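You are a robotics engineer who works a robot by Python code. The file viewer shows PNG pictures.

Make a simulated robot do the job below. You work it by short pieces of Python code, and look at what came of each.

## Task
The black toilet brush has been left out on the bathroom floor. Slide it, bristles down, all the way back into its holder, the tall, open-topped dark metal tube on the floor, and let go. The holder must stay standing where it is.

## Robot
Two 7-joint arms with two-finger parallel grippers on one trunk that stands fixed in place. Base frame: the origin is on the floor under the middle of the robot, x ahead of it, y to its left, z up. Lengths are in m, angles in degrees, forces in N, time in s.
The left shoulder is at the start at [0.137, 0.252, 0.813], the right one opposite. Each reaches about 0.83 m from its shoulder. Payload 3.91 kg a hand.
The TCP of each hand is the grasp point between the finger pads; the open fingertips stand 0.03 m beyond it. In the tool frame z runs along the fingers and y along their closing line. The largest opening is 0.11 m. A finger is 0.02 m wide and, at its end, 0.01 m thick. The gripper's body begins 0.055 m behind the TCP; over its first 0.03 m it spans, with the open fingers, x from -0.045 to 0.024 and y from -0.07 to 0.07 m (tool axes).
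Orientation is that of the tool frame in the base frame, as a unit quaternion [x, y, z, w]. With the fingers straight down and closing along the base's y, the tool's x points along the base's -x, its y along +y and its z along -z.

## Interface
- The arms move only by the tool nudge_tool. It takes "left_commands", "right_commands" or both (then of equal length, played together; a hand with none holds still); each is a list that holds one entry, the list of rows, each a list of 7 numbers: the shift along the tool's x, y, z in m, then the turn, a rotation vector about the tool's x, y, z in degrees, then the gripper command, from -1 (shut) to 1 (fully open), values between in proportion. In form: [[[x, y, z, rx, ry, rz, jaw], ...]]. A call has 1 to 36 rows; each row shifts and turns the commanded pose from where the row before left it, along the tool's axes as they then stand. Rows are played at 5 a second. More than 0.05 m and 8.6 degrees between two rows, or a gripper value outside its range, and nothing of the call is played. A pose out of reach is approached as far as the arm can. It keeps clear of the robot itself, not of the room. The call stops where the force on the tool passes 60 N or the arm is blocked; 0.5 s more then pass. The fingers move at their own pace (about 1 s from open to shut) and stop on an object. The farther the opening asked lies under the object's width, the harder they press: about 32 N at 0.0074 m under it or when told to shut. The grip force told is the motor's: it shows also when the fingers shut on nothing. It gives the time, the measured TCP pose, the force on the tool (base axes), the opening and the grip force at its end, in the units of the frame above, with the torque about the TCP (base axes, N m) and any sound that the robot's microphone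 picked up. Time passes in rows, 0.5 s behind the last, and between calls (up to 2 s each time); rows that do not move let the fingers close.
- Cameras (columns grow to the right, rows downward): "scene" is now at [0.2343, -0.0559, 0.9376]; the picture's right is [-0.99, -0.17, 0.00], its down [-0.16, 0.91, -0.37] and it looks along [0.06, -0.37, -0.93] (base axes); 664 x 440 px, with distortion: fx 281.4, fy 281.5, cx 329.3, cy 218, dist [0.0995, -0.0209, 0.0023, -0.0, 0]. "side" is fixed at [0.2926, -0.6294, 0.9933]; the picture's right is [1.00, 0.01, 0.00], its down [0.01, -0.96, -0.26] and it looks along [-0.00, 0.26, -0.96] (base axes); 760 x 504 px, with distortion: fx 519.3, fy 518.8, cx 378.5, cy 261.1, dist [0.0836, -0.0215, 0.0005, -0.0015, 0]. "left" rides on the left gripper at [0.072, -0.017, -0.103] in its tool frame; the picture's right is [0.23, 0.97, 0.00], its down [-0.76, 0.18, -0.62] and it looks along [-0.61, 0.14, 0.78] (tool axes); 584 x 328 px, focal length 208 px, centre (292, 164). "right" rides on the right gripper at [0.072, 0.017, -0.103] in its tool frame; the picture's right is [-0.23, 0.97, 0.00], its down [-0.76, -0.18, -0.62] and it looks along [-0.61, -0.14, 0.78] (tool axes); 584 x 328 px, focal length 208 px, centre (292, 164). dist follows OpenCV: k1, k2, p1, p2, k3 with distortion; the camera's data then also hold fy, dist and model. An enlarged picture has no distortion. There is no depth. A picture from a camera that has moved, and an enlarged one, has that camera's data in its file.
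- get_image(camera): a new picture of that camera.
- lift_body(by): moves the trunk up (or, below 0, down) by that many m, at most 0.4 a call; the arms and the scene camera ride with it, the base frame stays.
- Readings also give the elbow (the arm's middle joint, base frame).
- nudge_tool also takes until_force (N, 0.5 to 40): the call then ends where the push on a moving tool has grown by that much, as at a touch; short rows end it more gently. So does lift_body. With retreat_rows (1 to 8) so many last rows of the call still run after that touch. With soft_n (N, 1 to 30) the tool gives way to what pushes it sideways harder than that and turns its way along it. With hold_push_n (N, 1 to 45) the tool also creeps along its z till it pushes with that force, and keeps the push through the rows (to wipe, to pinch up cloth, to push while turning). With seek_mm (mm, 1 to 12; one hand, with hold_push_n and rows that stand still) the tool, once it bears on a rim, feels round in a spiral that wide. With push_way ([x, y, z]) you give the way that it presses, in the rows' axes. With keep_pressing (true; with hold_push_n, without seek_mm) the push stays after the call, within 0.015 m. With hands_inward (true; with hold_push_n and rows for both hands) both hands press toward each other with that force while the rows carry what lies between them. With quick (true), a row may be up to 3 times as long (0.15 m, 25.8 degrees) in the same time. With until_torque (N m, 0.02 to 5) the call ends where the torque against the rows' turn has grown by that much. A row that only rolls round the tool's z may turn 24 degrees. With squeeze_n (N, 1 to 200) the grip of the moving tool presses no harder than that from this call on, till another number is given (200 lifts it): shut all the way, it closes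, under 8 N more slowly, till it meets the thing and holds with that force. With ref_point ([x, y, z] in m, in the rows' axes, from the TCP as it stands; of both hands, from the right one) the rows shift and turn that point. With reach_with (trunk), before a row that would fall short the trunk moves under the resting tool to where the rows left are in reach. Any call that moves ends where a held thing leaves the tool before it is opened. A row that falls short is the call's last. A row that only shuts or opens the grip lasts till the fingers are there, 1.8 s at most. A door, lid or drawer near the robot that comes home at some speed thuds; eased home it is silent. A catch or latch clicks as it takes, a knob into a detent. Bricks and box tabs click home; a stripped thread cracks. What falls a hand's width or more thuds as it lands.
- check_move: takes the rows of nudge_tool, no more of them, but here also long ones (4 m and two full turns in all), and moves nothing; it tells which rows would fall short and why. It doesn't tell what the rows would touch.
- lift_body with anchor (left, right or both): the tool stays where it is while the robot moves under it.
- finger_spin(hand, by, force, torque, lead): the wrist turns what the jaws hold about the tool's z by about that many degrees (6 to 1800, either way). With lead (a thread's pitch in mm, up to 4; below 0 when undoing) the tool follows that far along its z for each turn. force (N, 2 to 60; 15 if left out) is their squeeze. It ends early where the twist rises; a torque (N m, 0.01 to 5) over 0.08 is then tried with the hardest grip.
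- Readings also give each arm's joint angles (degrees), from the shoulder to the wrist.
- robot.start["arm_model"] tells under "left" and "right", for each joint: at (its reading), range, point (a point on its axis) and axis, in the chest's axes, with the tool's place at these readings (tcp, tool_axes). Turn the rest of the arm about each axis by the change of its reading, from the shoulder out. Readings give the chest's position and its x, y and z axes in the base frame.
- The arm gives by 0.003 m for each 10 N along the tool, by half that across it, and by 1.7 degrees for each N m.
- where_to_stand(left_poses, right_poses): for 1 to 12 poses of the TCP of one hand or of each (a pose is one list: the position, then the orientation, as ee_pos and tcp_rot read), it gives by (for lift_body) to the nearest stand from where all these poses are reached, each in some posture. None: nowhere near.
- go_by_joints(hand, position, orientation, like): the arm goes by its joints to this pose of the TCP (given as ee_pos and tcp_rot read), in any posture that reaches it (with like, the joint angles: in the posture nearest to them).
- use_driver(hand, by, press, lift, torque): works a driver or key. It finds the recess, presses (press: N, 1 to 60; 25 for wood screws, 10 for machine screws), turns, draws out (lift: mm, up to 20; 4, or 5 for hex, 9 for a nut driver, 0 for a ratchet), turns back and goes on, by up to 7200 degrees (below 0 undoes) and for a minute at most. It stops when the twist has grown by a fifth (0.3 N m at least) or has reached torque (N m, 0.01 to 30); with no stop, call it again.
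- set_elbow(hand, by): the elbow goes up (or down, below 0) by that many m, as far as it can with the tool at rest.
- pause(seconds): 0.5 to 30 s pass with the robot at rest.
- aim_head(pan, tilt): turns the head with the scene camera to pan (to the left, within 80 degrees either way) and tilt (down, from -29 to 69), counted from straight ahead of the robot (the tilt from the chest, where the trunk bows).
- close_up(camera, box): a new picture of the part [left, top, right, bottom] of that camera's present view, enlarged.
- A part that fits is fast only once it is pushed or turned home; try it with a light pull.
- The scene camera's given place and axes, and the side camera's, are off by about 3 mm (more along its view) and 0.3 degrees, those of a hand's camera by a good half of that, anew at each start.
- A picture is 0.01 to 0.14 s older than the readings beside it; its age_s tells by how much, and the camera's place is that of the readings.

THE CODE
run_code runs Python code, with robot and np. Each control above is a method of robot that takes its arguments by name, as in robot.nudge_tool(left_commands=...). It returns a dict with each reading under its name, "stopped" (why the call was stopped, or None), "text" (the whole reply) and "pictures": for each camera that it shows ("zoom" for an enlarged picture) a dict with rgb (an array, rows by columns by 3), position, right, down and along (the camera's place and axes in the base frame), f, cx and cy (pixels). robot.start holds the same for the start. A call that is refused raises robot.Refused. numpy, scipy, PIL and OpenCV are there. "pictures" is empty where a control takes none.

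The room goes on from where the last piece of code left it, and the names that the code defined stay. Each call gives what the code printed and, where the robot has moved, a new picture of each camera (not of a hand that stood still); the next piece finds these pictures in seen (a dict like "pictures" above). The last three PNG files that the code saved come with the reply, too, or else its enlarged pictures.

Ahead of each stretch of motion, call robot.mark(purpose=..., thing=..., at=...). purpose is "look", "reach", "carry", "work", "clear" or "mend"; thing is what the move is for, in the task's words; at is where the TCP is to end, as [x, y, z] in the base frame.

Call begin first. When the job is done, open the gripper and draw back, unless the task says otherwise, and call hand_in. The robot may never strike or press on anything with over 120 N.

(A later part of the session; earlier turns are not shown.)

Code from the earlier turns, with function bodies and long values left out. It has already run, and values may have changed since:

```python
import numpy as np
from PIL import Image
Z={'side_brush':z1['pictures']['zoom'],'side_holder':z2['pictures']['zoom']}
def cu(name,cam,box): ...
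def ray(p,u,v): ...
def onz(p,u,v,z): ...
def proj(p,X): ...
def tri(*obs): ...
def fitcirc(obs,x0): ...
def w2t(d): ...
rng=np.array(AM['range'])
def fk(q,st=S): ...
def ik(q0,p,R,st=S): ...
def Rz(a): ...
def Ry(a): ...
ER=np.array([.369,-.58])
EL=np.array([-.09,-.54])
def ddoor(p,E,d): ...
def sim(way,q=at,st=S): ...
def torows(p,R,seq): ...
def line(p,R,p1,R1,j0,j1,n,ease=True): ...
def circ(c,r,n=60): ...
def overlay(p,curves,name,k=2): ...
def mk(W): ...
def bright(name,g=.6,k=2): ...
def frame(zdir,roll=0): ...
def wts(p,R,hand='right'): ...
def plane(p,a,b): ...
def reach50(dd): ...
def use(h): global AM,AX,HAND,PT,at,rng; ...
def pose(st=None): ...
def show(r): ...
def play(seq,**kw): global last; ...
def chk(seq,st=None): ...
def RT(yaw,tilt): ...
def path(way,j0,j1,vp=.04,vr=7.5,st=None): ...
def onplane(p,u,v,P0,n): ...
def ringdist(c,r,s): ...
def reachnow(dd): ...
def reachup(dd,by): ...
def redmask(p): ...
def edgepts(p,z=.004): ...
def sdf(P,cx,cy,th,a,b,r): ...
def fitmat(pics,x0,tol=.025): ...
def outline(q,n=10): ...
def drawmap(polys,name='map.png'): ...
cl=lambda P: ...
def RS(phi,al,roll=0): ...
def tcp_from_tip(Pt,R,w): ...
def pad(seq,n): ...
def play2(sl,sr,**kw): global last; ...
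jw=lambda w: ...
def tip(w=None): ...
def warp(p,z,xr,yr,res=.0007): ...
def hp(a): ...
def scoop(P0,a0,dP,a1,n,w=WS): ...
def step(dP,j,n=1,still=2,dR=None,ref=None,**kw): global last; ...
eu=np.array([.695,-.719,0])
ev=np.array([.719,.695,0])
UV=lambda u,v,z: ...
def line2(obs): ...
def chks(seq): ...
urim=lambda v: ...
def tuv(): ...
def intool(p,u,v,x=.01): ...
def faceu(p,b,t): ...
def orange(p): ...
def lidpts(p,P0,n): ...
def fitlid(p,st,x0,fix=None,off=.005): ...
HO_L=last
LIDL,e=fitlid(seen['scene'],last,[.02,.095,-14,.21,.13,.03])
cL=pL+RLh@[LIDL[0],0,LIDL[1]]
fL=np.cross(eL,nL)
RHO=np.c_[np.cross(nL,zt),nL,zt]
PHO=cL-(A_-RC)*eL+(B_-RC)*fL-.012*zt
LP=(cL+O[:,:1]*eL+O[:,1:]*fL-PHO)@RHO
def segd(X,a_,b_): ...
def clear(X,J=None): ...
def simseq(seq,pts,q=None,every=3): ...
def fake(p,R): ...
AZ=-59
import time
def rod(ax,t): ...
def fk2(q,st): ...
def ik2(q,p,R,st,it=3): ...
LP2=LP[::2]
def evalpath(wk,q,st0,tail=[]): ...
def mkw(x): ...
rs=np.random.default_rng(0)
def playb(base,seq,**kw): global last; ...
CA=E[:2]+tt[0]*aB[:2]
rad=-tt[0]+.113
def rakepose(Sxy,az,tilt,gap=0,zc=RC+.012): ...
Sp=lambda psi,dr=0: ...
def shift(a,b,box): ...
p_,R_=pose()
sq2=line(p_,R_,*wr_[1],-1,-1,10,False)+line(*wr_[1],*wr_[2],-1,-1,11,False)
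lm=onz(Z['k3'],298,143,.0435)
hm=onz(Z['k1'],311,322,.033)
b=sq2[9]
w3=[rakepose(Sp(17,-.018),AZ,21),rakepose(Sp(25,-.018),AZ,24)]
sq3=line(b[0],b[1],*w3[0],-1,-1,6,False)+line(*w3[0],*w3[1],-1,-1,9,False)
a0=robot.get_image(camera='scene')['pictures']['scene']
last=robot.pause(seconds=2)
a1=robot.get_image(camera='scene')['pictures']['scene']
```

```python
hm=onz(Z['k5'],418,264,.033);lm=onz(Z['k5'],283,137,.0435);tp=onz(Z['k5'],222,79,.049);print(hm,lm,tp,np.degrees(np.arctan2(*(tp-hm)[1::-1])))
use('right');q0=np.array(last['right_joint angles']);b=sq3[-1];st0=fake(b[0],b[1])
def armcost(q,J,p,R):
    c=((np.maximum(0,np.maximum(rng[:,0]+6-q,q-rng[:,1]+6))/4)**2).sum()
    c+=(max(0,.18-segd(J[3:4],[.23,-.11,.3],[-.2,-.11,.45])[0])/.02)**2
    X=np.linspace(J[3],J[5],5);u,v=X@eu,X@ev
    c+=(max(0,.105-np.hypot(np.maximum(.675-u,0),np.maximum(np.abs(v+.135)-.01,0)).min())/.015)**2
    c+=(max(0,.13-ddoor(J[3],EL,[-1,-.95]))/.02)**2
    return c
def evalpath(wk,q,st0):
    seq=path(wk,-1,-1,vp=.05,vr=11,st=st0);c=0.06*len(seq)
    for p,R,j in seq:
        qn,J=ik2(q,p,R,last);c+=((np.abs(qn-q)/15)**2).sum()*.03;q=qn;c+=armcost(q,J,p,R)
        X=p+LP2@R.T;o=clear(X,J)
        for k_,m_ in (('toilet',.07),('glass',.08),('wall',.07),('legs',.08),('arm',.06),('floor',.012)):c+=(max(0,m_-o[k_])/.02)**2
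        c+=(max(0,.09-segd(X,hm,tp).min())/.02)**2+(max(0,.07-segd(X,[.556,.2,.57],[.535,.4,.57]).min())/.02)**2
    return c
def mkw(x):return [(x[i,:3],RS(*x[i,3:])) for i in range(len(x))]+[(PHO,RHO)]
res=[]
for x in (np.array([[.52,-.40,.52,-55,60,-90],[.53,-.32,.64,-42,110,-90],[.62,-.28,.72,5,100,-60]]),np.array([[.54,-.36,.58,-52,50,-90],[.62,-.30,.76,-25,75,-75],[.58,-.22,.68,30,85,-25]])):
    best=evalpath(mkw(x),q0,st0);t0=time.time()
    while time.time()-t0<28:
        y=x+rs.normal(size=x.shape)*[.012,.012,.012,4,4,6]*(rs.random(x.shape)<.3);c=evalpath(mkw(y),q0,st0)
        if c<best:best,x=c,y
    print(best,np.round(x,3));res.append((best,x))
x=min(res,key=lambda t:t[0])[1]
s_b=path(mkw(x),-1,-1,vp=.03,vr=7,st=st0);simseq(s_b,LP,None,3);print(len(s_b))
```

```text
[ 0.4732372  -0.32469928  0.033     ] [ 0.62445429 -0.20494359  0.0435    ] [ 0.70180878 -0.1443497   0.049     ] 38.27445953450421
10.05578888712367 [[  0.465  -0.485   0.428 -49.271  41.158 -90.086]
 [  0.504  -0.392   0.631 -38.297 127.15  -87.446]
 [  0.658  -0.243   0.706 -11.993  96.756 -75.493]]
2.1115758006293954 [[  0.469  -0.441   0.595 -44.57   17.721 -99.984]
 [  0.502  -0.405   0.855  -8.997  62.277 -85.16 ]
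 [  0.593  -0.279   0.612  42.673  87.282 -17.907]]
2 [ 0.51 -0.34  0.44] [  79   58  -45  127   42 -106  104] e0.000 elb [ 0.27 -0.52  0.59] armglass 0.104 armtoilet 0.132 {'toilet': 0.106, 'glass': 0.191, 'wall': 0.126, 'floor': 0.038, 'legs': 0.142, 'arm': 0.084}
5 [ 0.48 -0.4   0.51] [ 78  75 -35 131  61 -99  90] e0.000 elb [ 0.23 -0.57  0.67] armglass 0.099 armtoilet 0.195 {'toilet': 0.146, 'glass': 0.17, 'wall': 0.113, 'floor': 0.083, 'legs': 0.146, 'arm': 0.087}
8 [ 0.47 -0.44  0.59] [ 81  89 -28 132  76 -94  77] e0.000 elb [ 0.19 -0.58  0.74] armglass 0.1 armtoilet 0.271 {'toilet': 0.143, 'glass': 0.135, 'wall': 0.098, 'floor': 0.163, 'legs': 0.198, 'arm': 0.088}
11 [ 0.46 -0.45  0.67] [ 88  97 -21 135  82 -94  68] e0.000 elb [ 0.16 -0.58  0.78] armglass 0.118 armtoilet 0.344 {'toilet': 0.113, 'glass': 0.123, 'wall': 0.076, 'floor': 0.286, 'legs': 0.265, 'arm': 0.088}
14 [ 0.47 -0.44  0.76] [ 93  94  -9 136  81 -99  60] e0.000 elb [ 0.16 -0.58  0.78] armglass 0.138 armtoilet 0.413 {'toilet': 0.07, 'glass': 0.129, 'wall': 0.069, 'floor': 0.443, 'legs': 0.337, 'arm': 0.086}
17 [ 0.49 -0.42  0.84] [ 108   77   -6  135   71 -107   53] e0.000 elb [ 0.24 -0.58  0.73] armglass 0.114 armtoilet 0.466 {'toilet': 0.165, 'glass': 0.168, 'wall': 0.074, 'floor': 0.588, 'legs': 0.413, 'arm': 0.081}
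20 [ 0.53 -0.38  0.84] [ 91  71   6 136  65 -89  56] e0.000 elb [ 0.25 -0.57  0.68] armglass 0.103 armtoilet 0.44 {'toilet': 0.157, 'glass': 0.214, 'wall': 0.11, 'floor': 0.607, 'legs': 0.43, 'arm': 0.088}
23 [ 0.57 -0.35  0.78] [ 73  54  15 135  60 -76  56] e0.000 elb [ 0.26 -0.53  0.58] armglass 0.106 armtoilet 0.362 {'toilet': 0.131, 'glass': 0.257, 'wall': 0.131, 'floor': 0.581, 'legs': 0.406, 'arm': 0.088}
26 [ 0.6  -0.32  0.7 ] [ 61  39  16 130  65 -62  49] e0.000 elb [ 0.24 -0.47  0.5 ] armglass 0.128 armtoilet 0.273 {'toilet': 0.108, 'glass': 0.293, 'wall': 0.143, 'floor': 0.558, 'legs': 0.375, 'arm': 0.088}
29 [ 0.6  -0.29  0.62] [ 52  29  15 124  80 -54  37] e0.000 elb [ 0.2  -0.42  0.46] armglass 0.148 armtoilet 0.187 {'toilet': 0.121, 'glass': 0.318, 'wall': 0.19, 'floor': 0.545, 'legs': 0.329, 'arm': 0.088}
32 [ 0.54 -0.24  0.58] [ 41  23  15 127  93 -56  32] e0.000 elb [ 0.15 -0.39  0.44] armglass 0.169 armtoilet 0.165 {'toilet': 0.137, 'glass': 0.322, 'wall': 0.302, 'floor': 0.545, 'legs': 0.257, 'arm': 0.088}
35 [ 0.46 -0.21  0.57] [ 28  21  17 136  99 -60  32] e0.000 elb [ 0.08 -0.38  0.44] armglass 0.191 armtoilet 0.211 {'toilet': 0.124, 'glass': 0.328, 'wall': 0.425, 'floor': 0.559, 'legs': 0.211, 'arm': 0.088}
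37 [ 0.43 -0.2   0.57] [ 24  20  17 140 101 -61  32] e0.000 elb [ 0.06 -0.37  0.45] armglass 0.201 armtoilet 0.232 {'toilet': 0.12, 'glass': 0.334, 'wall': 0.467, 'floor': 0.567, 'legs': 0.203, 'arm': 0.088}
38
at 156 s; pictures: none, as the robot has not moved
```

```python
x=np.array([[.49,-.42,.58,-47,24,-96],[.53,-.39,.78,-17,56,-82],[.57,-.27,.65,38,85,-22]]);best=evalpath(mkw(x),q0,st0);print(best);t0=time.time()
while time.time()-t0<15:
    y=x+rs.normal(size=x.shape)*[.006,.006,.006,2,2,3]*(rs.random(x.shape)<.3);c=evalpath(mkw(y),q0,st0)
    if c<best:best,x=c,y
print(best,np.round(x,3))
if best>2.6:x=min(res,key=lambda t:t[0])[1]
s_b=path(mkw(x),-1,-1,vp=.03,vr=7,st=st0);simseq(s_b,LP,None,3);print(len(s_b));t=chks(s_b[:18]);print(t)
if t.startswith('every'):
    robot.mark(purpose='mend',thing='box lid, back to the left hand',at=PHO.tolist())
    r=playb(b,s_b[:18])
```

```text
12.549472124978319
4.100897722179068 [[  0.482  -0.402   0.593 -45.48   23.199 -95.167]
 [  0.506  -0.403   0.778 -17.17   52.57  -83.858]
 [  0.575  -0.238   0.648  41.117  85.622 -17.454]]
2 [ 0.51 -0.34  0.44] [  79   58  -45  127   42 -106  104] e0.000 elb [ 0.27 -0.52  0.59] armglass 0.104 armtoilet 0.132 {'toilet': 0.106, 'glass': 0.191, 'wall': 0.126, 'floor': 0.038, 'legs': 0.142, 'arm': 0.084}
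5 [ 0.48 -0.4   0.51] [ 78  75 -35 131  61 -99  90] e0.000 elb [ 0.23 -0.57  0.67] armglass 0.099 armtoilet 0.195 {'toilet': 0.146, 'glass': 0.17, 'wall': 0.113, 'floor': 0.083, 'legs': 0.146, 'arm': 0.087}
8 [ 0.47 -0.44  0.59] [ 81  89 -28 132  76 -94  77] e0.000 elb [ 0.19 -0.58  0.74] armglass 0.1 armtoilet 0.271 {'toilet': 0.143, 'glass': 0.135, 'wall': 0.098, 'floor': 0.163, 'legs': 0.198, 'arm': 0.088}
11 [ 0.46 -0.45  0.67] [ 88  97 -21 135  82 -94  68] e0.000 elb [ 0.16 -0.58  0.78] armglass 0.118 armtoilet 0.344 {'toilet': 0.113, 'glass': 0.123, 'wall': 0.076, 'floor': 0.286, 'legs': 0.265, 'arm': 0.088}
14 [ 0.47 -0.44  0.76] [ 93  94  -9 136  81 -99  60] e0.000 elb [ 0.16 -0.58  0.78] armglass 0.138 armtoilet 0.413 {'toilet': 0.07, 'glass': 0.129, 'wall': 0.069, 'floor': 0.443, 'legs': 0.337, 'arm': 0.086}
17 [ 0.49 -0.42  0.84] [ 108   77   -6  135   71 -107   53] e0.000 elb [ 0.24 -0.58  0.73] armglass 0.114 armtoilet 0.466 {'toilet': 0.165, 'glass': 0.168, 'wall': 0.074, 'floor': 0.588, 'legs': 0.413, 'arm': 0.081}
20 [ 0.53 -0.38  0.84] [ 91  71   6 136  65 -89  56] e0.000 elb [ 0.25 -0.57  0.68] armglass 0.103 armtoilet 0.44 {'toilet': 0.157, 'glass': 0.214, 'wall': 0.11, 'floor': 0.607, 'legs': 0.43, 'arm': 0.088}
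23 [ 0.57 -0.35  0.78] [ 73  54  15 135  60 -76  56] e0.000 elb [ 0.26 -0.53  0.58] armglass 0.106 armtoilet 0.362 {'toilet': 0.131, 'glass': 0.257, 'wall': 0.131, 'floor': 0.581, 'legs': 0.406, 'arm': 0.088}
26 [ 0.6  -0.32  0.7 ] [ 61  39  16 130  65 -62  49] e0.000 elb [ 0.24 -0.47  0.5 ] armglass 0.128 armtoilet 0.273 {'toilet': 0.108, 'glass': 0.293, 'wall': 0.143, 'floor': 0.558, 'legs': 0.375, 'arm': 0.088}
29 [ 0.6  -0.29  0.62] [ 52  29  15 124  80 -54  37] e0.000 elb [ 0.2  -0.42  0.46] armglass 0.148 armtoilet 0.187 {'toilet': 0.121, 'glass': 0.318, 'wall': 0.19, 'floor': 0.545, 'legs': 0.329, 'arm': 0.088}
32 [ 0.54 -0.24  0.58] [ 41  23  15 127  93 -56  32] e0.000 elb [ 0.15 -0.39  0.44] armglass 0.169 armtoilet 0.165 {'toilet': 0.137, 'glass': 0.322, 'wall': 0.302, 'floor': 0.545, 'legs': 0.257, 'arm': 0.088}
35 [ 0.46 -0.21  0.57] [ 28  21  17 136  99 -60  32] e0.000 elb [ 0.08 -0.38  0.44] armglass 0.191 armtoilet 0.211 {'toilet': 0.124, 'glass': 0.328, 'wall': 0.425, 'floor': 0.559, 'legs': 0.211, 'arm': 0.088}
37 [ 0.43 -0.2   0.57] [ 24  20  17 140 101 -61  32] e0.000 elb [ 0.06 -0.37  0.45] armglass 0.201 armtoilet 0.232 {'toilet': 0.12, 'glass': 0.334, 'wall': 0.467, 'floor': 0.567, 'legs': 0.203, 'arm': 0.088}
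38
every row is in reach
stopped None
time 160.0
right_ee_pos [0.4872, -0.418, 0.8395]
right_tcp_rot [0.113, 0.874, -0.059, 0.469]
right_contact_force [-0.5, -0.4, -2.7]
right_ft_torque [0.11, 0.4, -0.04]
right_grip_width 0.0107
right_finger_force 32.5
right_joint angles [83.3, 97.1, 9.6, 136.0, 79.0, -87.0, 57.6]
right_elbow [0.1518, -0.5778, 0.797]
chest position [0.1406, -0.0002, 0.7571]
trunk travel left (down, up) [0.0, 0.515]
["right joints allow a turn about the tool's z of: [110.0, -230.0]", 'stops so far: 1']
err [-0.0005 -0.     -0.0019] [-0.2  0.4  0.2]
at 160 s; pictures: scene, right, side
```

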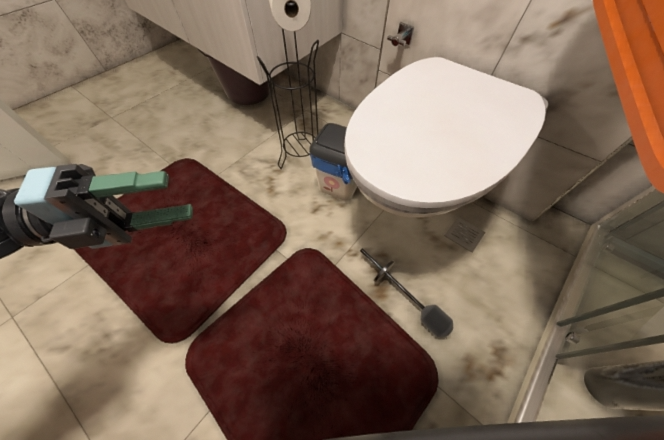

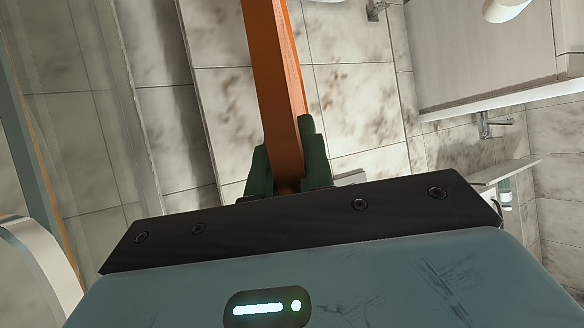

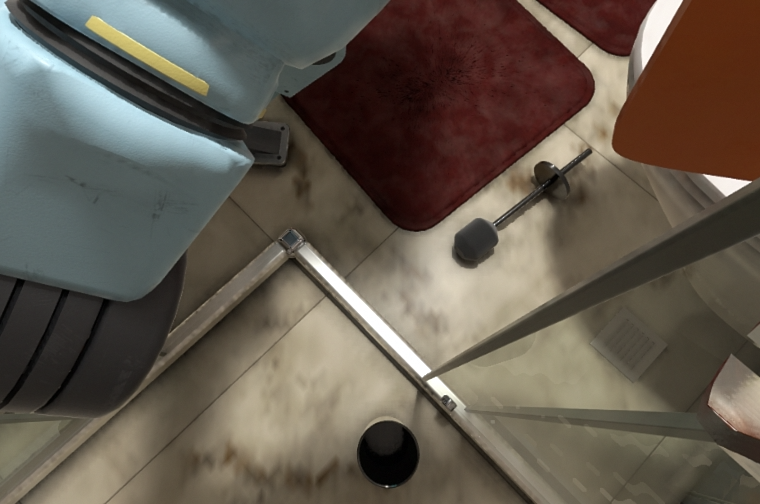

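```python
cu('bs','side',[430,130,620,280]);cu('bc','scene',[340,235,480,350])
simseq(s_b[18:],LP,None,3);t=chks(s_b[18:]);print(t)
if t.startswith('every'):r=playb(s_b[17],s_b[18:])
```

```text
bs {'position': array([ 0.2926, -0.6294,  0.9933]), 'right': array([1.    , 0.0059, 0.    ]), 'down': array([ 0.0057, -0.9649, -0.2625]), 'along': array([-0.0015,  0.2625, -0.9649]), 'f': 1753.4, 'cx': -108.5, 'cy': 440.6, 'age_s': 0.114, 'rgb': (505, 760, 3)}
bc {'position': array([ 0.3143, -0.0061,  0.8758]), 'right': array([-8.740e-02, -9.962e-01, -1.000e-04]), 'down': array([-0.8443,  0.0741, -0.5307]), 'along': array([ 0.5287, -0.0463, -0.8476]), 'f': 1100.7, 'cx': 24.2, 'cy': -64.1, 'age_s': 0.042, 'rgb': (441, 664, 3)}
2 [ 0.53 -0.38  0.84] [ 79  87  10 136  69 -73  63] e0.000 elb [ 0.19 -0.58  0.75] armglass 0.13 armtoilet 0.44 {'toilet': 0.157, 'glass': 0.214, 'wall': 0.11, 'floor': 0.607, 'legs': 0.43, 'arm': 0.088}
5 [ 0.57 -0.35  0.78] [ 68  64  14 135  62 -66  61] e0.000 elb [ 0.23 -0.55  0.62] armglass 0.107 armtoilet 0.362 {'toilet': 0.131, 'glass': 0.257, 'wall': 0.131, 'floor': 0.581, 'legs': 0.406, 'arm': 0.088}
8 [ 0.6  -0.32  0.7 ] [ 57  49  13 130  66 -52  54] e0.000 elb [ 0.22 -0.51  0.54] armglass 0.114 armtoilet 0.273 {'toilet': 0.108, 'glass': 0.293, 'wall': 0.143, 'floor': 0.558, 'legs': 0.375, 'arm': 0.088}
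11 [ 0.6  -0.29  0.62] [ 49  39  10 124  84 -42  39] e0.000 elb [ 0.19 -0.47  0.49] armglass 0.132 armtoilet 0.187 {'toilet': 0.121, 'glass': 0.318, 'wall': 0.19, 'floor': 0.545, 'legs': 0.329, 'arm': 0.088}
14 [ 0.54 -0.24  0.58] [ 38  34  10 127  99 -45  30] e0.000 elb [ 0.14 -0.44  0.47] armglass 0.161 armtoilet 0.165 {'toilet': 0.137, 'glass': 0.322, 'wall': 0.302, 'floor': 0.545, 'legs': 0.257, 'arm': 0.088}
17 [ 0.46 -0.21  0.57] [ 25  32  13 136 104 -48  29] e0.000 elb [ 0.08 -0.43  0.47] armglass 0.191 armtoilet 0.211 {'toilet': 0.124, 'glass': 0.328, 'wall': 0.425, 'floor': 0.559, 'legs': 0.211, 'arm': 0.088}
19 [ 0.43 -0.2   0.57] [ 21  31  14 139 106 -49  28] e0.000 elb [ 0.05 -0.43  0.48] armglass 0.201 armtoilet 0.232 {'toilet': 0.12, 'glass': 0.334, 'wall': 0.467, 'floor': 0.567, 'legs': 0.203, 'arm': 0.088}
every row is in reach
stopped None
time 164.7
right_ee_pos [0.4314, -0.1948, 0.5651]
right_tcp_rot [0.169, 0.685, 0.686, 0.176]
right_contact_force [0.4, -0.9, -1.6]
right_ft_torque [-0.34, 0.28, -0.01]
right_grip_width 0.0107
right_finger_force 31.8
right_joint angles [21.2, 27.8, 14.1, 139.3, 105.1, -52.2, 28.7]
right_elbow [0.0506, -0.4133, 0.4689]
chest position [0.1406, -0.0001, 0.7567]
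trunk travel left (down, up) [0.0, 0.515]
["right joints allow a turn about the tool's z of: [190.0, -200.0]", 'stops so far: 1']
err [ 0.0002  0.0015 -0.0028] [-0.1 -0.1  0.1]
at 165 s; pictures: scene, right, side, bs.png, bc.png
```

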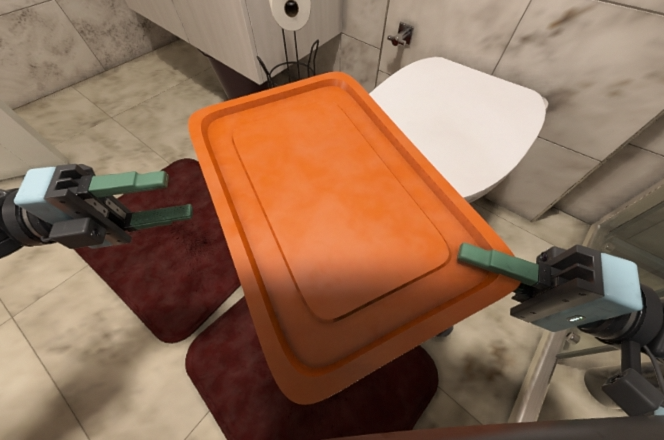

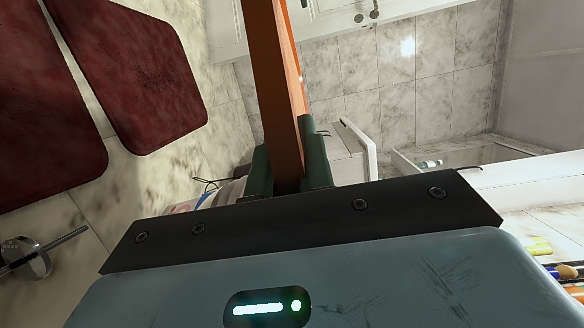

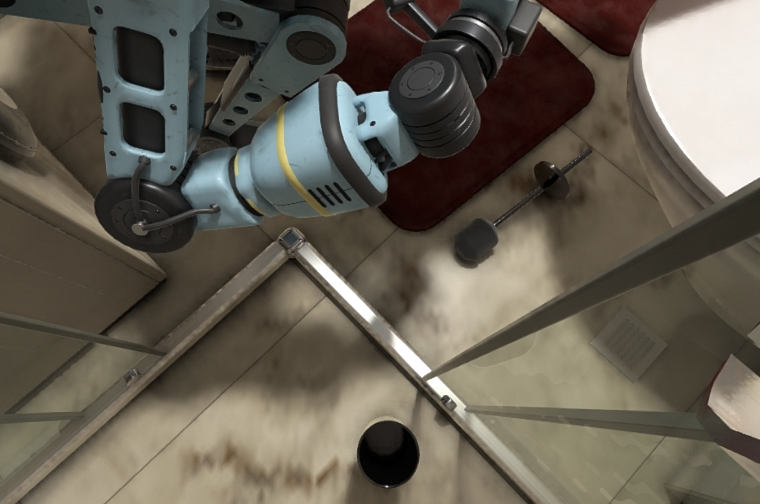

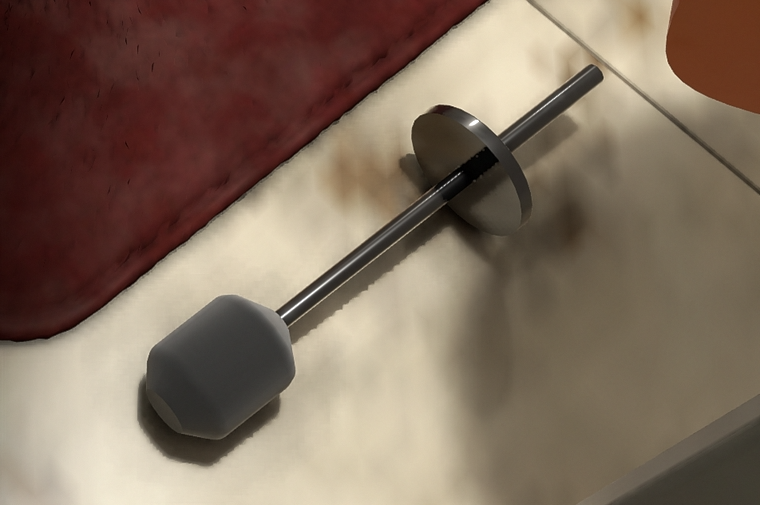

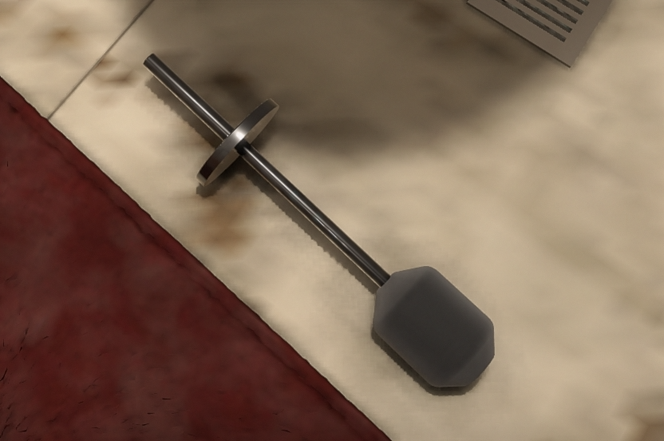

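```python
use('left')
pL,RLh=pose(HO_L)
p_=robot.get_image(camera='left')['pictures']['left'];a_=p_['rgb'].astype(int);zs=[]
for v in (30,70,110,150):
    us=[u for u in range(240,345) if a_[v,u,0]>1.6*a_[v,u,1] and a_[v,u,0]>2.6*a_[v,u,2]]
    if us:zs.append([onplane(p_,u,v,cL-LIDL[4]*fL,fL)[2] for u in (us[0]-.5,us[-1]+.5)])
print(np.round(zs,4));zc=np.median(np.mean(zs,1))
now,e=fitlid(seen['scene'],HO_L,LIDL[:3],LIDL[3:],off=.000);print(now,LIDL[:3],e)
dth=now[2]-LIDL[2];r2=Rz(dth)[:2,:2];t2=now[:2]-r2@LIDL[:2]
PLn=pL+RLh@[t2[0],0,t2[1]];PLn[2]=zc+.001;RLn=RLh@Ry(-dth);print(PLn,dth)
robot.mark(purpose='mend',thing='box lid, back to the left hand',at=PLn.tolist())
r=play(path([(PLn-.07*RLn[:,2],RLn),(PLn,RLn)],jw(.06),jw(.045),vp=.025))
```

```text
[[0.5612 0.5748]
 [0.5606 0.5742]
 [0.5606 0.5735]
 [0.5596 0.5735]]
[  0.02524283   0.1079543  -15.14497737] [  0.0264672    0.11037725 -15.55355825] 0.001471005689817284
[0.5274895  0.08474795 0.56825018] 0.4085808861238416
stopped None
time 166.9
left_ee_pos [0.5262, 0.0859, 0.5681]
left_tcp_rot [0.708, 0.028, 0.041, 0.704]
left_contact_force [1.1, -0.3, 0.6]
left_ft_torque [0.01, 0.0, 0.0]
left_grip_width 0.0441
left_finger_force 0.1
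left_joint angles [102.0, 57.1, -78.3, 115.2, -8.7, 27.6, -19.3]
left_elbow [0.3254, 0.5151, 0.6293]
chest position [0.1406, -0.0001, 0.7567]
trunk travel left (down, up) [0.0, 0.515]
["left joints allow a turn about the tool's z of: [200.0, -250.0]", 'stops so far: 1']
at 167 s; pictures: scene, left, side
```

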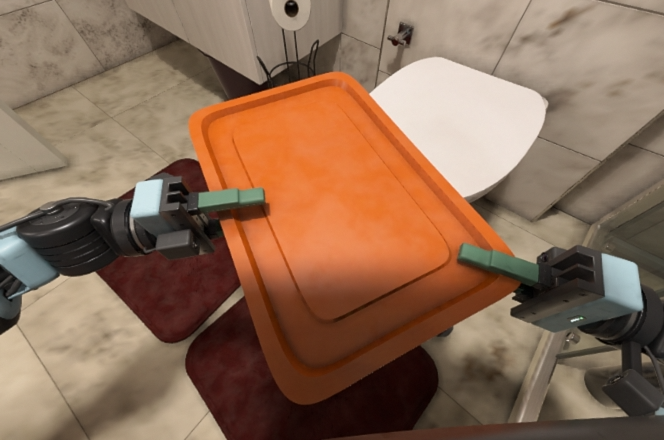

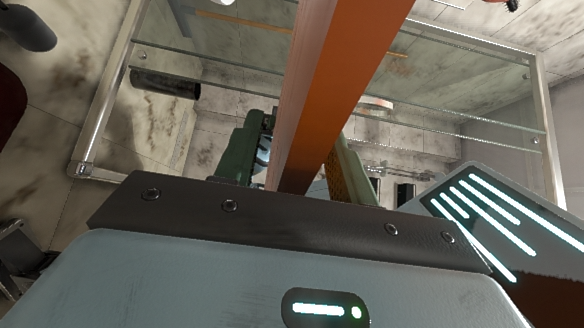

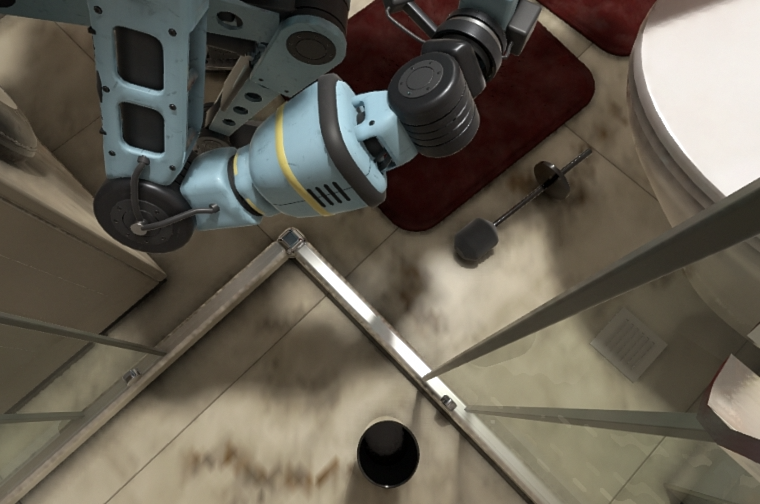

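```python
use('left');F=step([0,0,0],jw(.022),1,0);F=step([0,0,0],-1,1,2);print(last['left_grip_width'],last['left_finger_force'])
if .008<last['left_grip_width']<.016:
    use('right');F=step([0,0,0],jw(.05),1,0)
    p_,R_=pose();sq=path([(np.array([.425,-.245,.566]),RS(68,90)),(np.array([.43,-.29,.564]),RS(72,90))],jw(.05),jw(.05),vp=.025);simseq(sq,None,None,2);t=chks(sq);print(t)
    if t.startswith('every'):r=play(sq)
    use('left');sc_=robot.get_image(camera='scene')['pictures']['scene'];LID2,e=fitlid(sc_,last,LIDL[:3],LIDL[3:]);print(LID2,LIDL[:3],e);HO3=last
```

```text
None tip [0.5294 0.0562 0.5568] F [-0.6  0.   0.3] push 0.1 tq [-0.01, -0.01, 0.02] left [-0.6, 0.0, 0.3] [0.5263, 0.086, 0.568] []
None tip [0.5308 0.0548 0.5641] F [ 0.7 -0.8  0.2] push 0.6 tq [0.05, 0.07, 0.02] left [0.7, -0.8, 0.2] [0.5277, 0.0846, 0.5696] []
0.0107 32.3
None tip [ 0.4458 -0.1684  0.5408] F [0.3 0.4 0. ] push -0.5 tq [0.03, 0.0, 0.0] left [-1.0, -0.7, -0.6] [0.5279, 0.0847, 0.5698] []
1 [ 0.43 -0.22  0.57] [ 21  30  19 136 112 -57  26] e0.000 elb [ 0.05 -0.43  0.47] armglass 0.173 armtoilet 0.232 
3 [ 0.43 -0.27  0.57] [ 22  33  25 128 123 -68  21] e0.000 elb [ 0.06 -0.44  0.48] armglass 0.117 armtoilet 0.236 
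5 [ 0.43 -0.29  0.56] [ 24  35  27 124 127 -72  19] e0.000 elb [ 0.07 -0.45  0.49] armglass 0.09 armtoilet 0.236 
every row is in reach
stopped None
time 170.9
right_ee_pos [0.4289, -0.2921, 0.5648]
right_tcp_rot [0.11, 0.697, 0.7, 0.111]
right_contact_force [-0.4, -0.6, 0.2]
right_ft_torque [-0.01, 0.0, 0.0]
right_grip_width 0.0498
right_finger_force 0.0
right_joint angles [23.4, 34.7, 27.1, 123.5, 127.5, -72.6, 18.7]
right_elbow [0.0702, -0.4548, 0.4885]
chest position [0.1406, -0.0001, 0.7567]
trunk travel left (down, up) [0.0, 0.515]
["right joints allow a turn about the tool's z of: [190.0, -210.0]", 'stops so far: 1']
[  0.02589911   0.11037032 -15.65223542] [  0.0264672    0.11037725 -15.55355825] 0.0009231935986577233
at 171 s; pictures: scene, right, left, side
```

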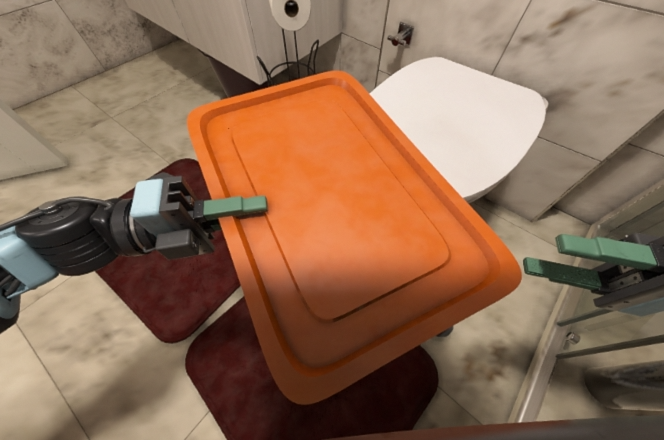

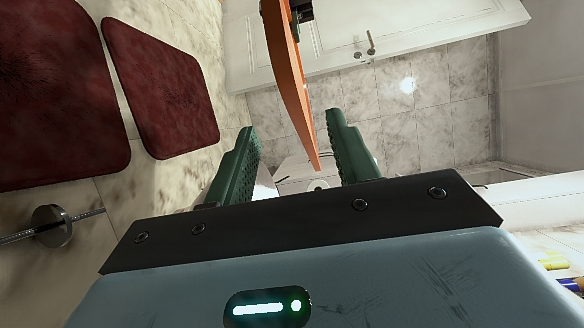

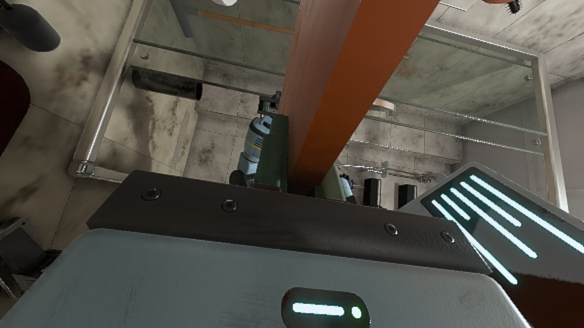

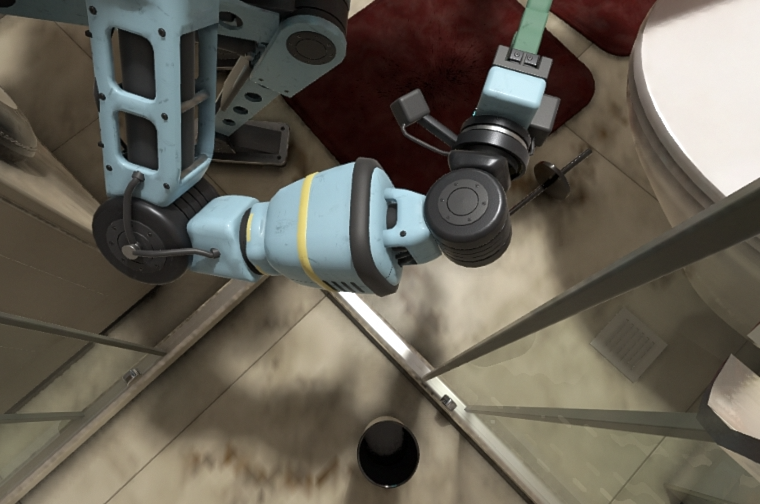

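```python
use('right')
print(tri((Z['bs'],596,72),(Z['bc'],149,58)),tri((Z['bs'],283,318),(Z['bc'],385,283)))
for nm,uv,z in [('bs',(596,72),.049),('bc',(149,58),.049),('bs',(166,414),.031),('bc',(477,372),.031),('bs',(221,367),.033),('bc',(433,327),.033)]:print(nm,np.round(onz(Z[nm],*uv,z),4))
HOLD=np.array([.3058,-.6945])
def armclear(J,p,R):
    X=np.vstack([np.linspace(J[1],J[3],4)[1:],np.linspace(J[3],J[5],5)[1:],[p-.14*R[:,2],p-.075*R[:,2],p+R@[.072,.017,-.11]]]);rr=np.array([.055,.055,.06,.045,.065,.065,.05,.045,.07,.03])
    u,v=X@eu,X@ev;o={}
    o['Rdoor']=(np.hypot(np.maximum(.677-u,0),np.maximum(np.abs(v+.135)-.012,0))-rr).min()
    o['Ldoor']=(np.hypot(np.maximum(v+.435,0),np.maximum(np.abs(u-.32)-.015,0))-rr).min()
    o['washer']=min((np.hypot(np.maximum(v+.355,0),np.maximum(u-.21,0))-rr).min(),(np.hypot(np.maximum(v+.305,0),np.maximum(u-.14,0))-rr).min())
    o['body']=(np.minimum(np.minimum(segd(X,[.23,-.11,.3],[-.2,-.11,.45]),segd(X,[.23,-.11,.3],[0,-.11,.08]))-.075,segd(X,[-.2,-.05,.45],[.1,-.05,.72])-.11)-rr)[1:].min()
    o['holder']=(segd(X,np.r_[HOLD,0],np.r_[HOLD,.22])-.043-rr)[:-2].min()
    return {k:round(float(x),3) for k,x in o.items()}
def simarm(seq,q=None,every=3):
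    q=np.array(last['right_joint angles']) if q is None else q
    for i,(p,R,j) in enumerate(seq):
        q,J=ik2(q,p,R,last,5)
        if i%every==every-1 or i==len(seq)-1:print(i,np.round(p,2),np.round(q).astype(int),'elb',np.round(J[3],2),armclear(J,p,R))
    return q
e39=np.array([np.cos(np.radians(39)),np.sin(np.radians(39)),0]);E2=np.array([.315,-.405,.031]);G2=E2+.28*e39+[0,0,.015]
qg=simarm(path([([.47,-.32,.35],RS(90,45,-30)),([.50,-.27,.15],RT(39,5)),(G2,RT(39,3))],0,0),None,8)
def erect(n=12):
    out=[]
    for t in np.linspace(0,1,n+1)[1:]:
        an=np.radians(3+87*t);out.append((E2*[1,1,0]+[0,0,.031+.01*t]+.28*(np.cos(an)*e39+[0,0,np.sin(an)]),RT(39,3+87*t),-1))
    return out
se=erect();qe=simarm(se,qg,4)
def evalc(x,q,st0):
    wk=[(x[i,:3],RT(x[i,3],90)) for i in range(len(x)-1)]+[(np.r_[HOLD,.535],RT(x[-1,3],90))]
    seq=path(wk,-1,-1,vp=.04,vr=10,st=st0);n=len(seq);seq+=line(*wk[-1],np.r_[HOLD,.285],wk[-1][1],-1,-1,5,False);c=.06*n
    seq+=[(np.r_[HOLD,.3]-.07*wk[-1][1][:,2],wk[-1][1],-1)]
    for i,(p,R,j) in enumerate(seq):
        qn,J=ik2(q,p,R,last);c+=((np.abs(qn-q)/15)**2).sum()*.03;q=qn
        c+=((np.maximum(0,np.maximum(rng[:,0]+10-q,q-rng[:,1]+10))/4)**2).sum()+(max(0,20-abs(q[5]))/20)**2*.3+(max(0,35-q[3])/10)**2
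        for k_,m_ in armclear(J,p,R).items():c+=(max(0,.06-m_)/.02)**2
        if i<n:
            c+=(max(0,.115-ddoor(p,ER,[.9,-1]))/.01)**2
            if p[2]<.533:c+=(min(max(0,.11-np.linalg.norm(p[:2]-HOLD)),.533-p[2])/.005)**2
    return c,seq
st0=fake(*se[-1][:2]);res=[]
for azf in (-10,-60):
    x=np.array([[.31,-.46,.38,25],[.26,-.56,.50,.5*azf],[.27,-.64,.545,.8*azf],[0,0,0,azf]]);best=evalc(x,qe,st0)[0];t0=time.time()
    while time.time()-t0<20:
        y=x+rs.normal(size=x.shape)*[.012,.012,.012,6]*(rs.random(x.shape)<.3);c=evalc(y,qe,st0)[0]
        if c<best:best,x=c,y
    print(best,np.round(x,3));res.append((best,x))
XC=min(res,key=lambda t:t[0])[1];simarm(evalc(XC,qe,st0)[1],qe,2)
```

```text
(array([ 0.70484039, -0.14405303,  0.04819961]), [np.float64(0.002176851578169487), np.float64(0.002176851578169352)]) (array([ 0.51180668, -0.29514328,  0.03735951]), [np.float64(0.004257707475290243), np.float64(0.004257707475290275)])
bs [ 0.7069 -0.1439  0.049 ]
bc [ 0.7021 -0.1439  0.049 ]
bs [ 0.4478 -0.3509  0.031 ]
bc [ 0.4407 -0.3469  0.031 ]
bs [ 0.48   -0.3232  0.033 ]
bc [ 0.4739 -0.3233  0.033 ]
7 [ 0.47 -0.32  0.39] [ 40  44   3 101  98 -87 -20] elb [ 0.15 -0.48  0.5 ] {'Rdoor': 0.029, 'Ldoor': 0.182, 'washer': 0.209, 'body': 0.218, 'holder': 0.245}
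15 [ 0.5  -0.27  0.15] [ 55  28 -33  82  30 -70 -14] elb [ 0.22 -0.39  0.45] {'Rdoor': 0.173, 'Ldoor': 0.276, 'washer': 0.243, 'body': 0.133, 'holder': 0.284}
19 [ 0.53 -0.23  0.05] [ 70   9 -37  36  28 -49 -24] elb [ 0.3  -0.29  0.45] {'Rdoor': 0.237, 'Ldoor': 0.344, 'washer': 0.275, 'body': 0.102, 'holder': 0.355}
3 [ 0.5  -0.26  0.18] [ 43  34 -27  93  39 -43 -20] elb [ 0.16 -0.43  0.46] {'Rdoor': 0.155, 'Ldoor': 0.203, 'washer': 0.207, 'body': 0.137, 'holder': 0.261}
7 [ 0.42 -0.32  0.28] [ 40  72 -56 107  68  20 -23] elb [ 0.15 -0.56  0.61] {'Rdoor': 0.104, 'Ldoor': 0.175, 'washer': 0.212, 'body': 0.143, 'holder': 0.215}
11 [ 0.32 -0.4   0.32] [ 31  74 -66  88  46  76  -6] elb [ 0.13 -0.56  0.63] {'Rdoor': 0.103, 'Ldoor': 0.152, 'washer': 0.201, 'body': 0.199, 'holder': 0.148}
1.5493591849671444 [[ 3.1900e-01 -3.6900e-01  5.3900e-01  7.1884e+01]
 [ 2.5800e-01 -5.4500e-01  5.7700e-01  1.0043e+01]
 [ 2.5800e-01 -6.1500e-01  5.5200e-01 -6.1710e+00]
 [-5.0000e-03 -1.3000e-02  9.5000e-02 -1.8129e+01]]
1.5691451666621543 [[ 3.2100e-01 -3.7700e-01  5.4500e-01  7.0339e+01]
 [ 2.6200e-01 -6.2400e-01  5.6600e-01 -1.2799e+01]
 [ 2.8800e-01 -6.7000e-01  5.4200e-01 -2.0381e+01]
 [-1.0000e-03 -0.0000e+00 -5.2000e-02 -2.8183e+01]]
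1 [ 0.32 -0.39  0.36] [ 31  81 -67  96  43  74  -5] elb [ 0.14 -0.58  0.66] {'Rdoor': 0.102, 'Ldoor': 0.165, 'washer': 0.207, 'body': 0.198, 'holder': 0.157}
3 [ 0.32 -0.37  0.43] [ 34  93 -65 108  34  71   1] elb [ 0.16 -0.59  0.73] {'Rdoor': 0.097, 'Ldoor': 0.188, 'washer': 0.214, 'body': 0.211, 'holder': 0.185}
5 [ 0.32 -0.36  0.51] [ 36 106 -62 117  27  74   9] elb [ 0.18 -0.58  0.8 ] {'Rdoor': 0.064, 'Ldoor': 0.203, 'washer': 0.22, 'body': 0.246, 'holder': 0.236}
7 [ 0.31 -0.39  0.57] [ 38 120 -72 122  35  84   4] elb [ 0.19 -0.56  0.88] {'Rdoor': 0.086, 'Ldoor': 0.205, 'washer': 0.222, 'body': 0.261, 'holder': 0.291}
9 [ 0.28 -0.44  0.59] [ 41 123 -87 123  47  93  -3] elb [ 0.17 -0.55  0.9 ] {'Rdoor': 0.092, 'Ldoor': 0.172, 'washer': 0.219, 'body': 0.259, 'holder': 0.325}
11 [ 0.27 -0.5   0.59] [ 43 121 -98 122  60 100  -6] elb [ 0.16 -0.55  0.89] {'Rdoor': 0.105, 'Ldoor': 0.13, 'washer': 0.215, 'body': 0.259, 'holder': 0.338}
13 [ 0.26 -0.56  0.57] [  45  117 -105  119   77  105   -4] elb [ 0.15 -0.56  0.87] {'Rdoor': 0.115, 'Ldoor': 0.101, 'washer': 0.2, 'body': 0.26, 'holder': 0.33}
15 [ 0.26 -0.63  0.55] [  48  113 -104  112   94  102    2] elb [ 0.15 -0.57  0.85] {'Rdoor': 0.108, 'Ldoor': 0.116, 'washer': 0.209, 'body': 0.261, 'holder': 0.295}
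17 [ 0.3  -0.68  0.54] [ 51 112 -99 106 104  93   7] elb [ 0.14 -0.57  0.84] {'Rdoor': 0.087, 'Ldoor': 0.15, 'washer': 0.208, 'body': 0.262, 'holder': 0.263}
19 [ 0.31 -0.69  0.48] [ 52 103 -98  99 107  92   5] elb [ 0.15 -0.58  0.79] {'Rdoor': 0.084, 'Ldoor': 0.16, 'washer': 0.208, 'body': 0.264, 'holder': 0.212}
21 [ 0.31 -0.69  0.38] [ 52  86 -99  81 109  94   6] elb [ 0.15 -0.58  0.69] {'Rdoor': 0.084, 'Ldoor': 0.161, 'washer': 0.21, 'body': 0.261, 'holder': 0.128}
23 [ 0.31 -0.69  0.28] [  50   66 -100   54  113   92   13] elb [ 0.15 -0.54  0.58] {'Rdoor': 0.084, 'Ldoor': 0.159, 'washer': 0.213, 'body': 0.244, 'holder': 0.066}
24 [ 0.24 -0.67  0.3 ] [  43   68 -101   62  114  102   11] elb [ 0.14 -0.55  0.59] {'Rdoor': 0.136, 'Ldoor': 0.102, 'washer': 0.201, 'body': 0.245, 'holder': 0.137}
at 171 s; pictures: none, as the robot has not moved
```

```python
E1=np.array([.444,-.349,.031]);T1=np.array([.7045,-.144,.049]);a1=(T1-E1)/np.linalg.norm(T1-E1);az1=np.degrees(np.arctan2(a1[1],a1[0]));G1=E1+.118*a1+[0,0,.004];RG1=RT(az1,7);print(G1,az1)
use('left');wl=[([.63,.16,.56],RS(-35,90)),([.56,.31,.50],RS(25,90))];sl=path(wl,-1,-1,vp=.03,vr=6);sim(wl,q=np.array(last['left_joint angles']),st=last);tl=chks(sl)
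use('right');p_,R_=pose();wr=[([.48,-.29,.42],RS(72,55,-18)),([.515,-.285,.22],RS(60,18,-55)),(G1-.055*RG1[:,2],RG1)];sr=path(wr,jw(.05),jw(.05),vp=.03,vr=6);simarm(sr+[(G1,RG1,0)]);tr=chks(sr+[(G1,RG1,0)]);print(tl,tr,len(sl),len(sr))
if tl.startswith('every') and tr.startswith('every'):
    robot.mark(purpose='mend',thing='black toilet brush',at=G1.tolist())
    r=play2(sl,sr);cu('g1','right',[200,30,390,200])
```

```text
[ 0.53659354 -0.27613368  0.04139802] 38.20091194112148
[0.63 0.16 0.56] [ 68.  48. -40. 121.  -7. -17. -34.] err 0.000 elb [0.258 0.487 0.528] dL 1.084 dR 1.073 wr dR 0.855
[0.56 0.31 0.5 ] [ 34.  15. -13. 128. -60. -49. -27.] err 0.000 elb [0.107 0.329 0.42 ] dL 0.891 dR 0.947 wr dR 0.810
2 [ 0.45 -0.29  0.52] [ 26  39  22 120 119 -73  14] elb [ 0.09 -0.47  0.5 ] {'Rdoor': 0.052, 'Ldoor': 0.124, 'washer': 0.15, 'body': 0.199, 'holder': 0.278}
5 [ 0.47 -0.29  0.46] [ 31  43  12 117 103 -71  10] elb [ 0.11 -0.48  0.51] {'Rdoor': 0.053, 'Ldoor': 0.142, 'washer': 0.179, 'body': 0.211, 'holder': 0.272}
8 [ 0.49 -0.29  0.39] [ 37  46   0 113  86 -69   7] elb [ 0.14 -0.49  0.51] {'Rdoor': 0.067, 'Ldoor': 0.166, 'washer': 0.199, 'body': 0.217, 'holder': 0.269}
11 [ 0.5  -0.29  0.32] [ 44  45 -13 108  68 -68   4] elb [ 0.17 -0.48  0.5 ] {'Rdoor': 0.089, 'Ldoor': 0.196, 'washer': 0.218, 'body': 0.2, 'holder': 0.267}
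14 [ 0.51 -0.29  0.24] [ 51  39 -25  97  51 -67  -2] elb [ 0.2  -0.45  0.48] {'Rdoor': 0.114, 'Ldoor': 0.232, 'washer': 0.234, 'body': 0.188, 'holder': 0.267}
17 [ 0.52 -0.28  0.15] [ 58  31 -35  78  40 -62 -11] elb [ 0.23 -0.41  0.46] {'Rdoor': 0.146, 'Ldoor': 0.28, 'washer': 0.247, 'body': 0.163, 'holder': 0.275}
20 [ 0.53 -0.28  0.1 ] [ 64  24 -40  61  35 -56 -19] elb [ 0.26 -0.37  0.45] {'Rdoor': 0.174, 'Ldoor': 0.314, 'washer': 0.258, 'body': 0.141, 'holder': 0.291}
21 [ 0.54 -0.28  0.04] [ 71  14 -41  34  39 -43 -30] elb [ 0.3  -0.32  0.45] {'Rdoor': 0.206, 'Ldoor': 0.337, 'washer': 0.273, 'body': 0.128, 'holder': 0.315}
every row is in reach every row is in reach 21 21
stopped None
time 176.2
left_ee_pos [0.5599, 0.3095, 0.4963]
left_tcp_rot [0.378, 0.602, 0.592, 0.38]
left_contact_force [-0.3, 0.9, -0.5]
left_ft_torque [-0.1, 0.2, 0.01]
left_grip_width 0.0107
left_finger_force 32.3
left_joint angles [34.1, 15.3, -14.2, 127.5, -59.8, -50.3, -26.3]
left_elbow [0.1072, 0.3333, 0.4223]
chest position [0.1407, 0.0, 0.7566]
trunk travel left (down, up) [0.0, 0.515]
["left joints allow a turn about the tool's z of: [170.0, -80.0]", "right joints allow a turn about the tool's z of: [240.0, -170.0]", 'stops so far: 1']
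stopped None
time 176.2
right_ee_pos [0.5309, -0.281, 0.0962]
right_tcp_rot [-0.328, 0.943, 0.018, 0.055]
right_contact_force [0.9, -0.2, -0.2]
right_ft_torque [0.02, 0.01, 0.03]
right_grip_width 0.0498
right_finger_force 0.0
right_joint angles [63.6, 24.0, -39.5, 60.6, 35.0, -56.2, -19.3]
right_elbow [0.2647, -0.3707, 0.4484]
chest position [0.1407, 0.0, 0.7566]
trunk travel left (down, up) [0.0, 0.515]
["left joints allow a turn about the tool's z of: [170.0, -80.0]", "right joints allow a turn about the tool's z of: [240.0, -170.0]", 'stops so far: 1']
g1 {'position': array([ 0.4554, -0.3199,  0.1903]), 'right': array([-0.4264,  0.9041,  0.027 ]), 'down': array([0.6476, 0.2843, 0.707 ]), 'along': array([ 0.6315,  0.3189, -0.7066]), 'f': 402.3, 'cx': 286.2, 'cy': 258.5, 'age_s': 0.037, 'rgb': (328, 584, 3)}
at 176 s; pictures: scene, right, left, side, g1.png
```

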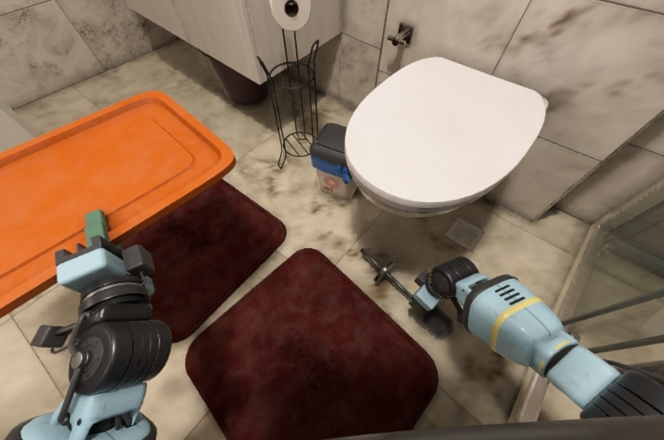

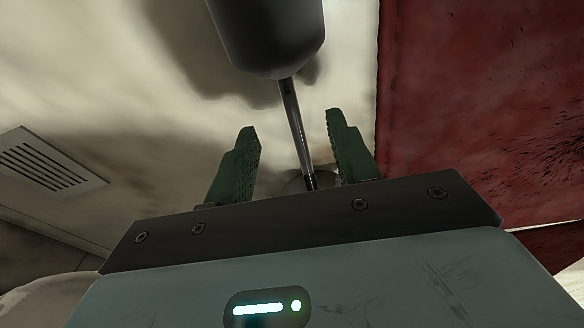

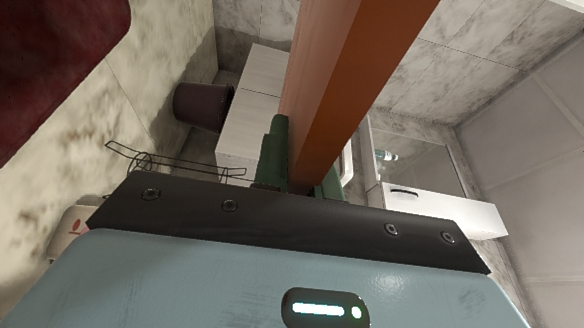

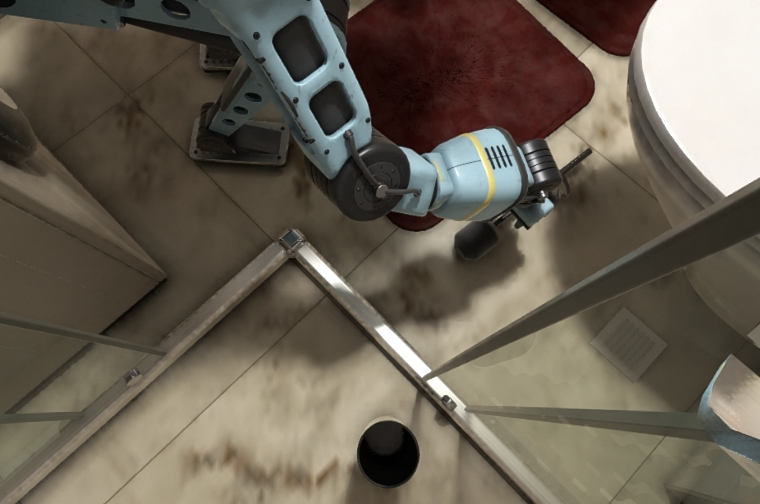

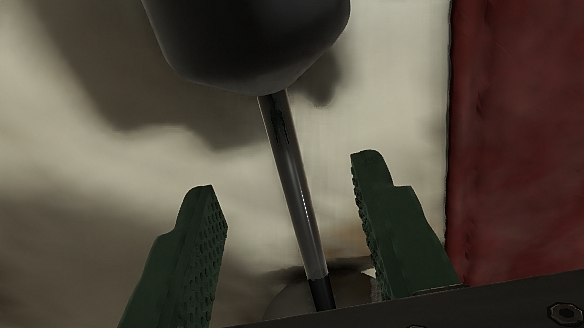

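```python
A1=onz(Z['g1'],272,95,.036);A2=onz(Z['g1'],317,277,.0425);a1=(A2-A1)/np.linalg.norm(A2-A1);az1=np.degrees(np.arctan2(a1[1],a1[0]))
G1=A1+a1*((G1-A1)@a1)+[0,0,.003];RG1=RT(az1,7);print(A1,A2,G1,az1)
sq=line(sr[-1][0],sr[-1][1],G1,RG1,jw(.05),jw(.032),5)+[(G1,RG1,-1)]
r=playb(sr[-1],sq)
if .004<last['right_grip_width']<.02:
    r=playb(sq[-1],line(G1,RG1,G1+[0,0,.012],RG1,-1,-1,3)+[(G1+[0,0,.012],RG1,-1)]*3)
```

```text
[ 0.51485606 -0.29331013  0.036     ] [ 0.59365798 -0.23166454  0.0425    ] [ 0.53686014 -0.27609667  0.04081501] 38.03555194225482
stopped None
time 178.3
right_ee_pos [0.5353, -0.2762, 0.0412]
right_tcp_rot [-0.324, 0.944, 0.02, 0.054]
right_contact_force [0.0, 0.6, 0.8]
right_ft_torque [0.0, -0.04, 0.02]
right_grip_width 0.011
right_finger_force 31.6
right_joint angles [70.2, 14.2, -39.6, 34.4, 38.2, -43.5, -29.9]
right_elbow [0.3029, -0.3156, 0.4492]
chest position [0.1407, 0.0, 0.7565]
trunk travel left (down, up) [0.0, 0.515]
["right joints allow a turn about the tool's z of: [230.0, -150.0]", 'stops so far: 1']
err [-0.0016 -0.0001  0.0004] [-0.1  0.4 -0.1]
stopped None
time 179.6
right_ee_pos [0.5347, -0.2768, 0.0522]
right_tcp_rot [-0.324, 0.944, 0.021, 0.054]
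right_contact_force [0.2, -0.4, -1.9]
right_ft_torque [0.04, -0.01, 0.0]
right_grip_width 0.011
right_finger_force 31.9
right_joint angles [68.1, 16.8, -39.6, 41.9, 36.7, -47.0, -26.3]
right_elbow [0.2921, -0.3298, 0.4464]
chest position [0.1407, -0.0001, 0.7565]
trunk travel left (down, up) [0.0, 0.515]
["right joints allow a turn about the tool's z of: [240.0, -160.0]", 'stops so far: 1']
err [-0.0022 -0.0007 -0.0006] [-0.   0.4 -0.1]
at 180 s; pictures: scene, right, side
```

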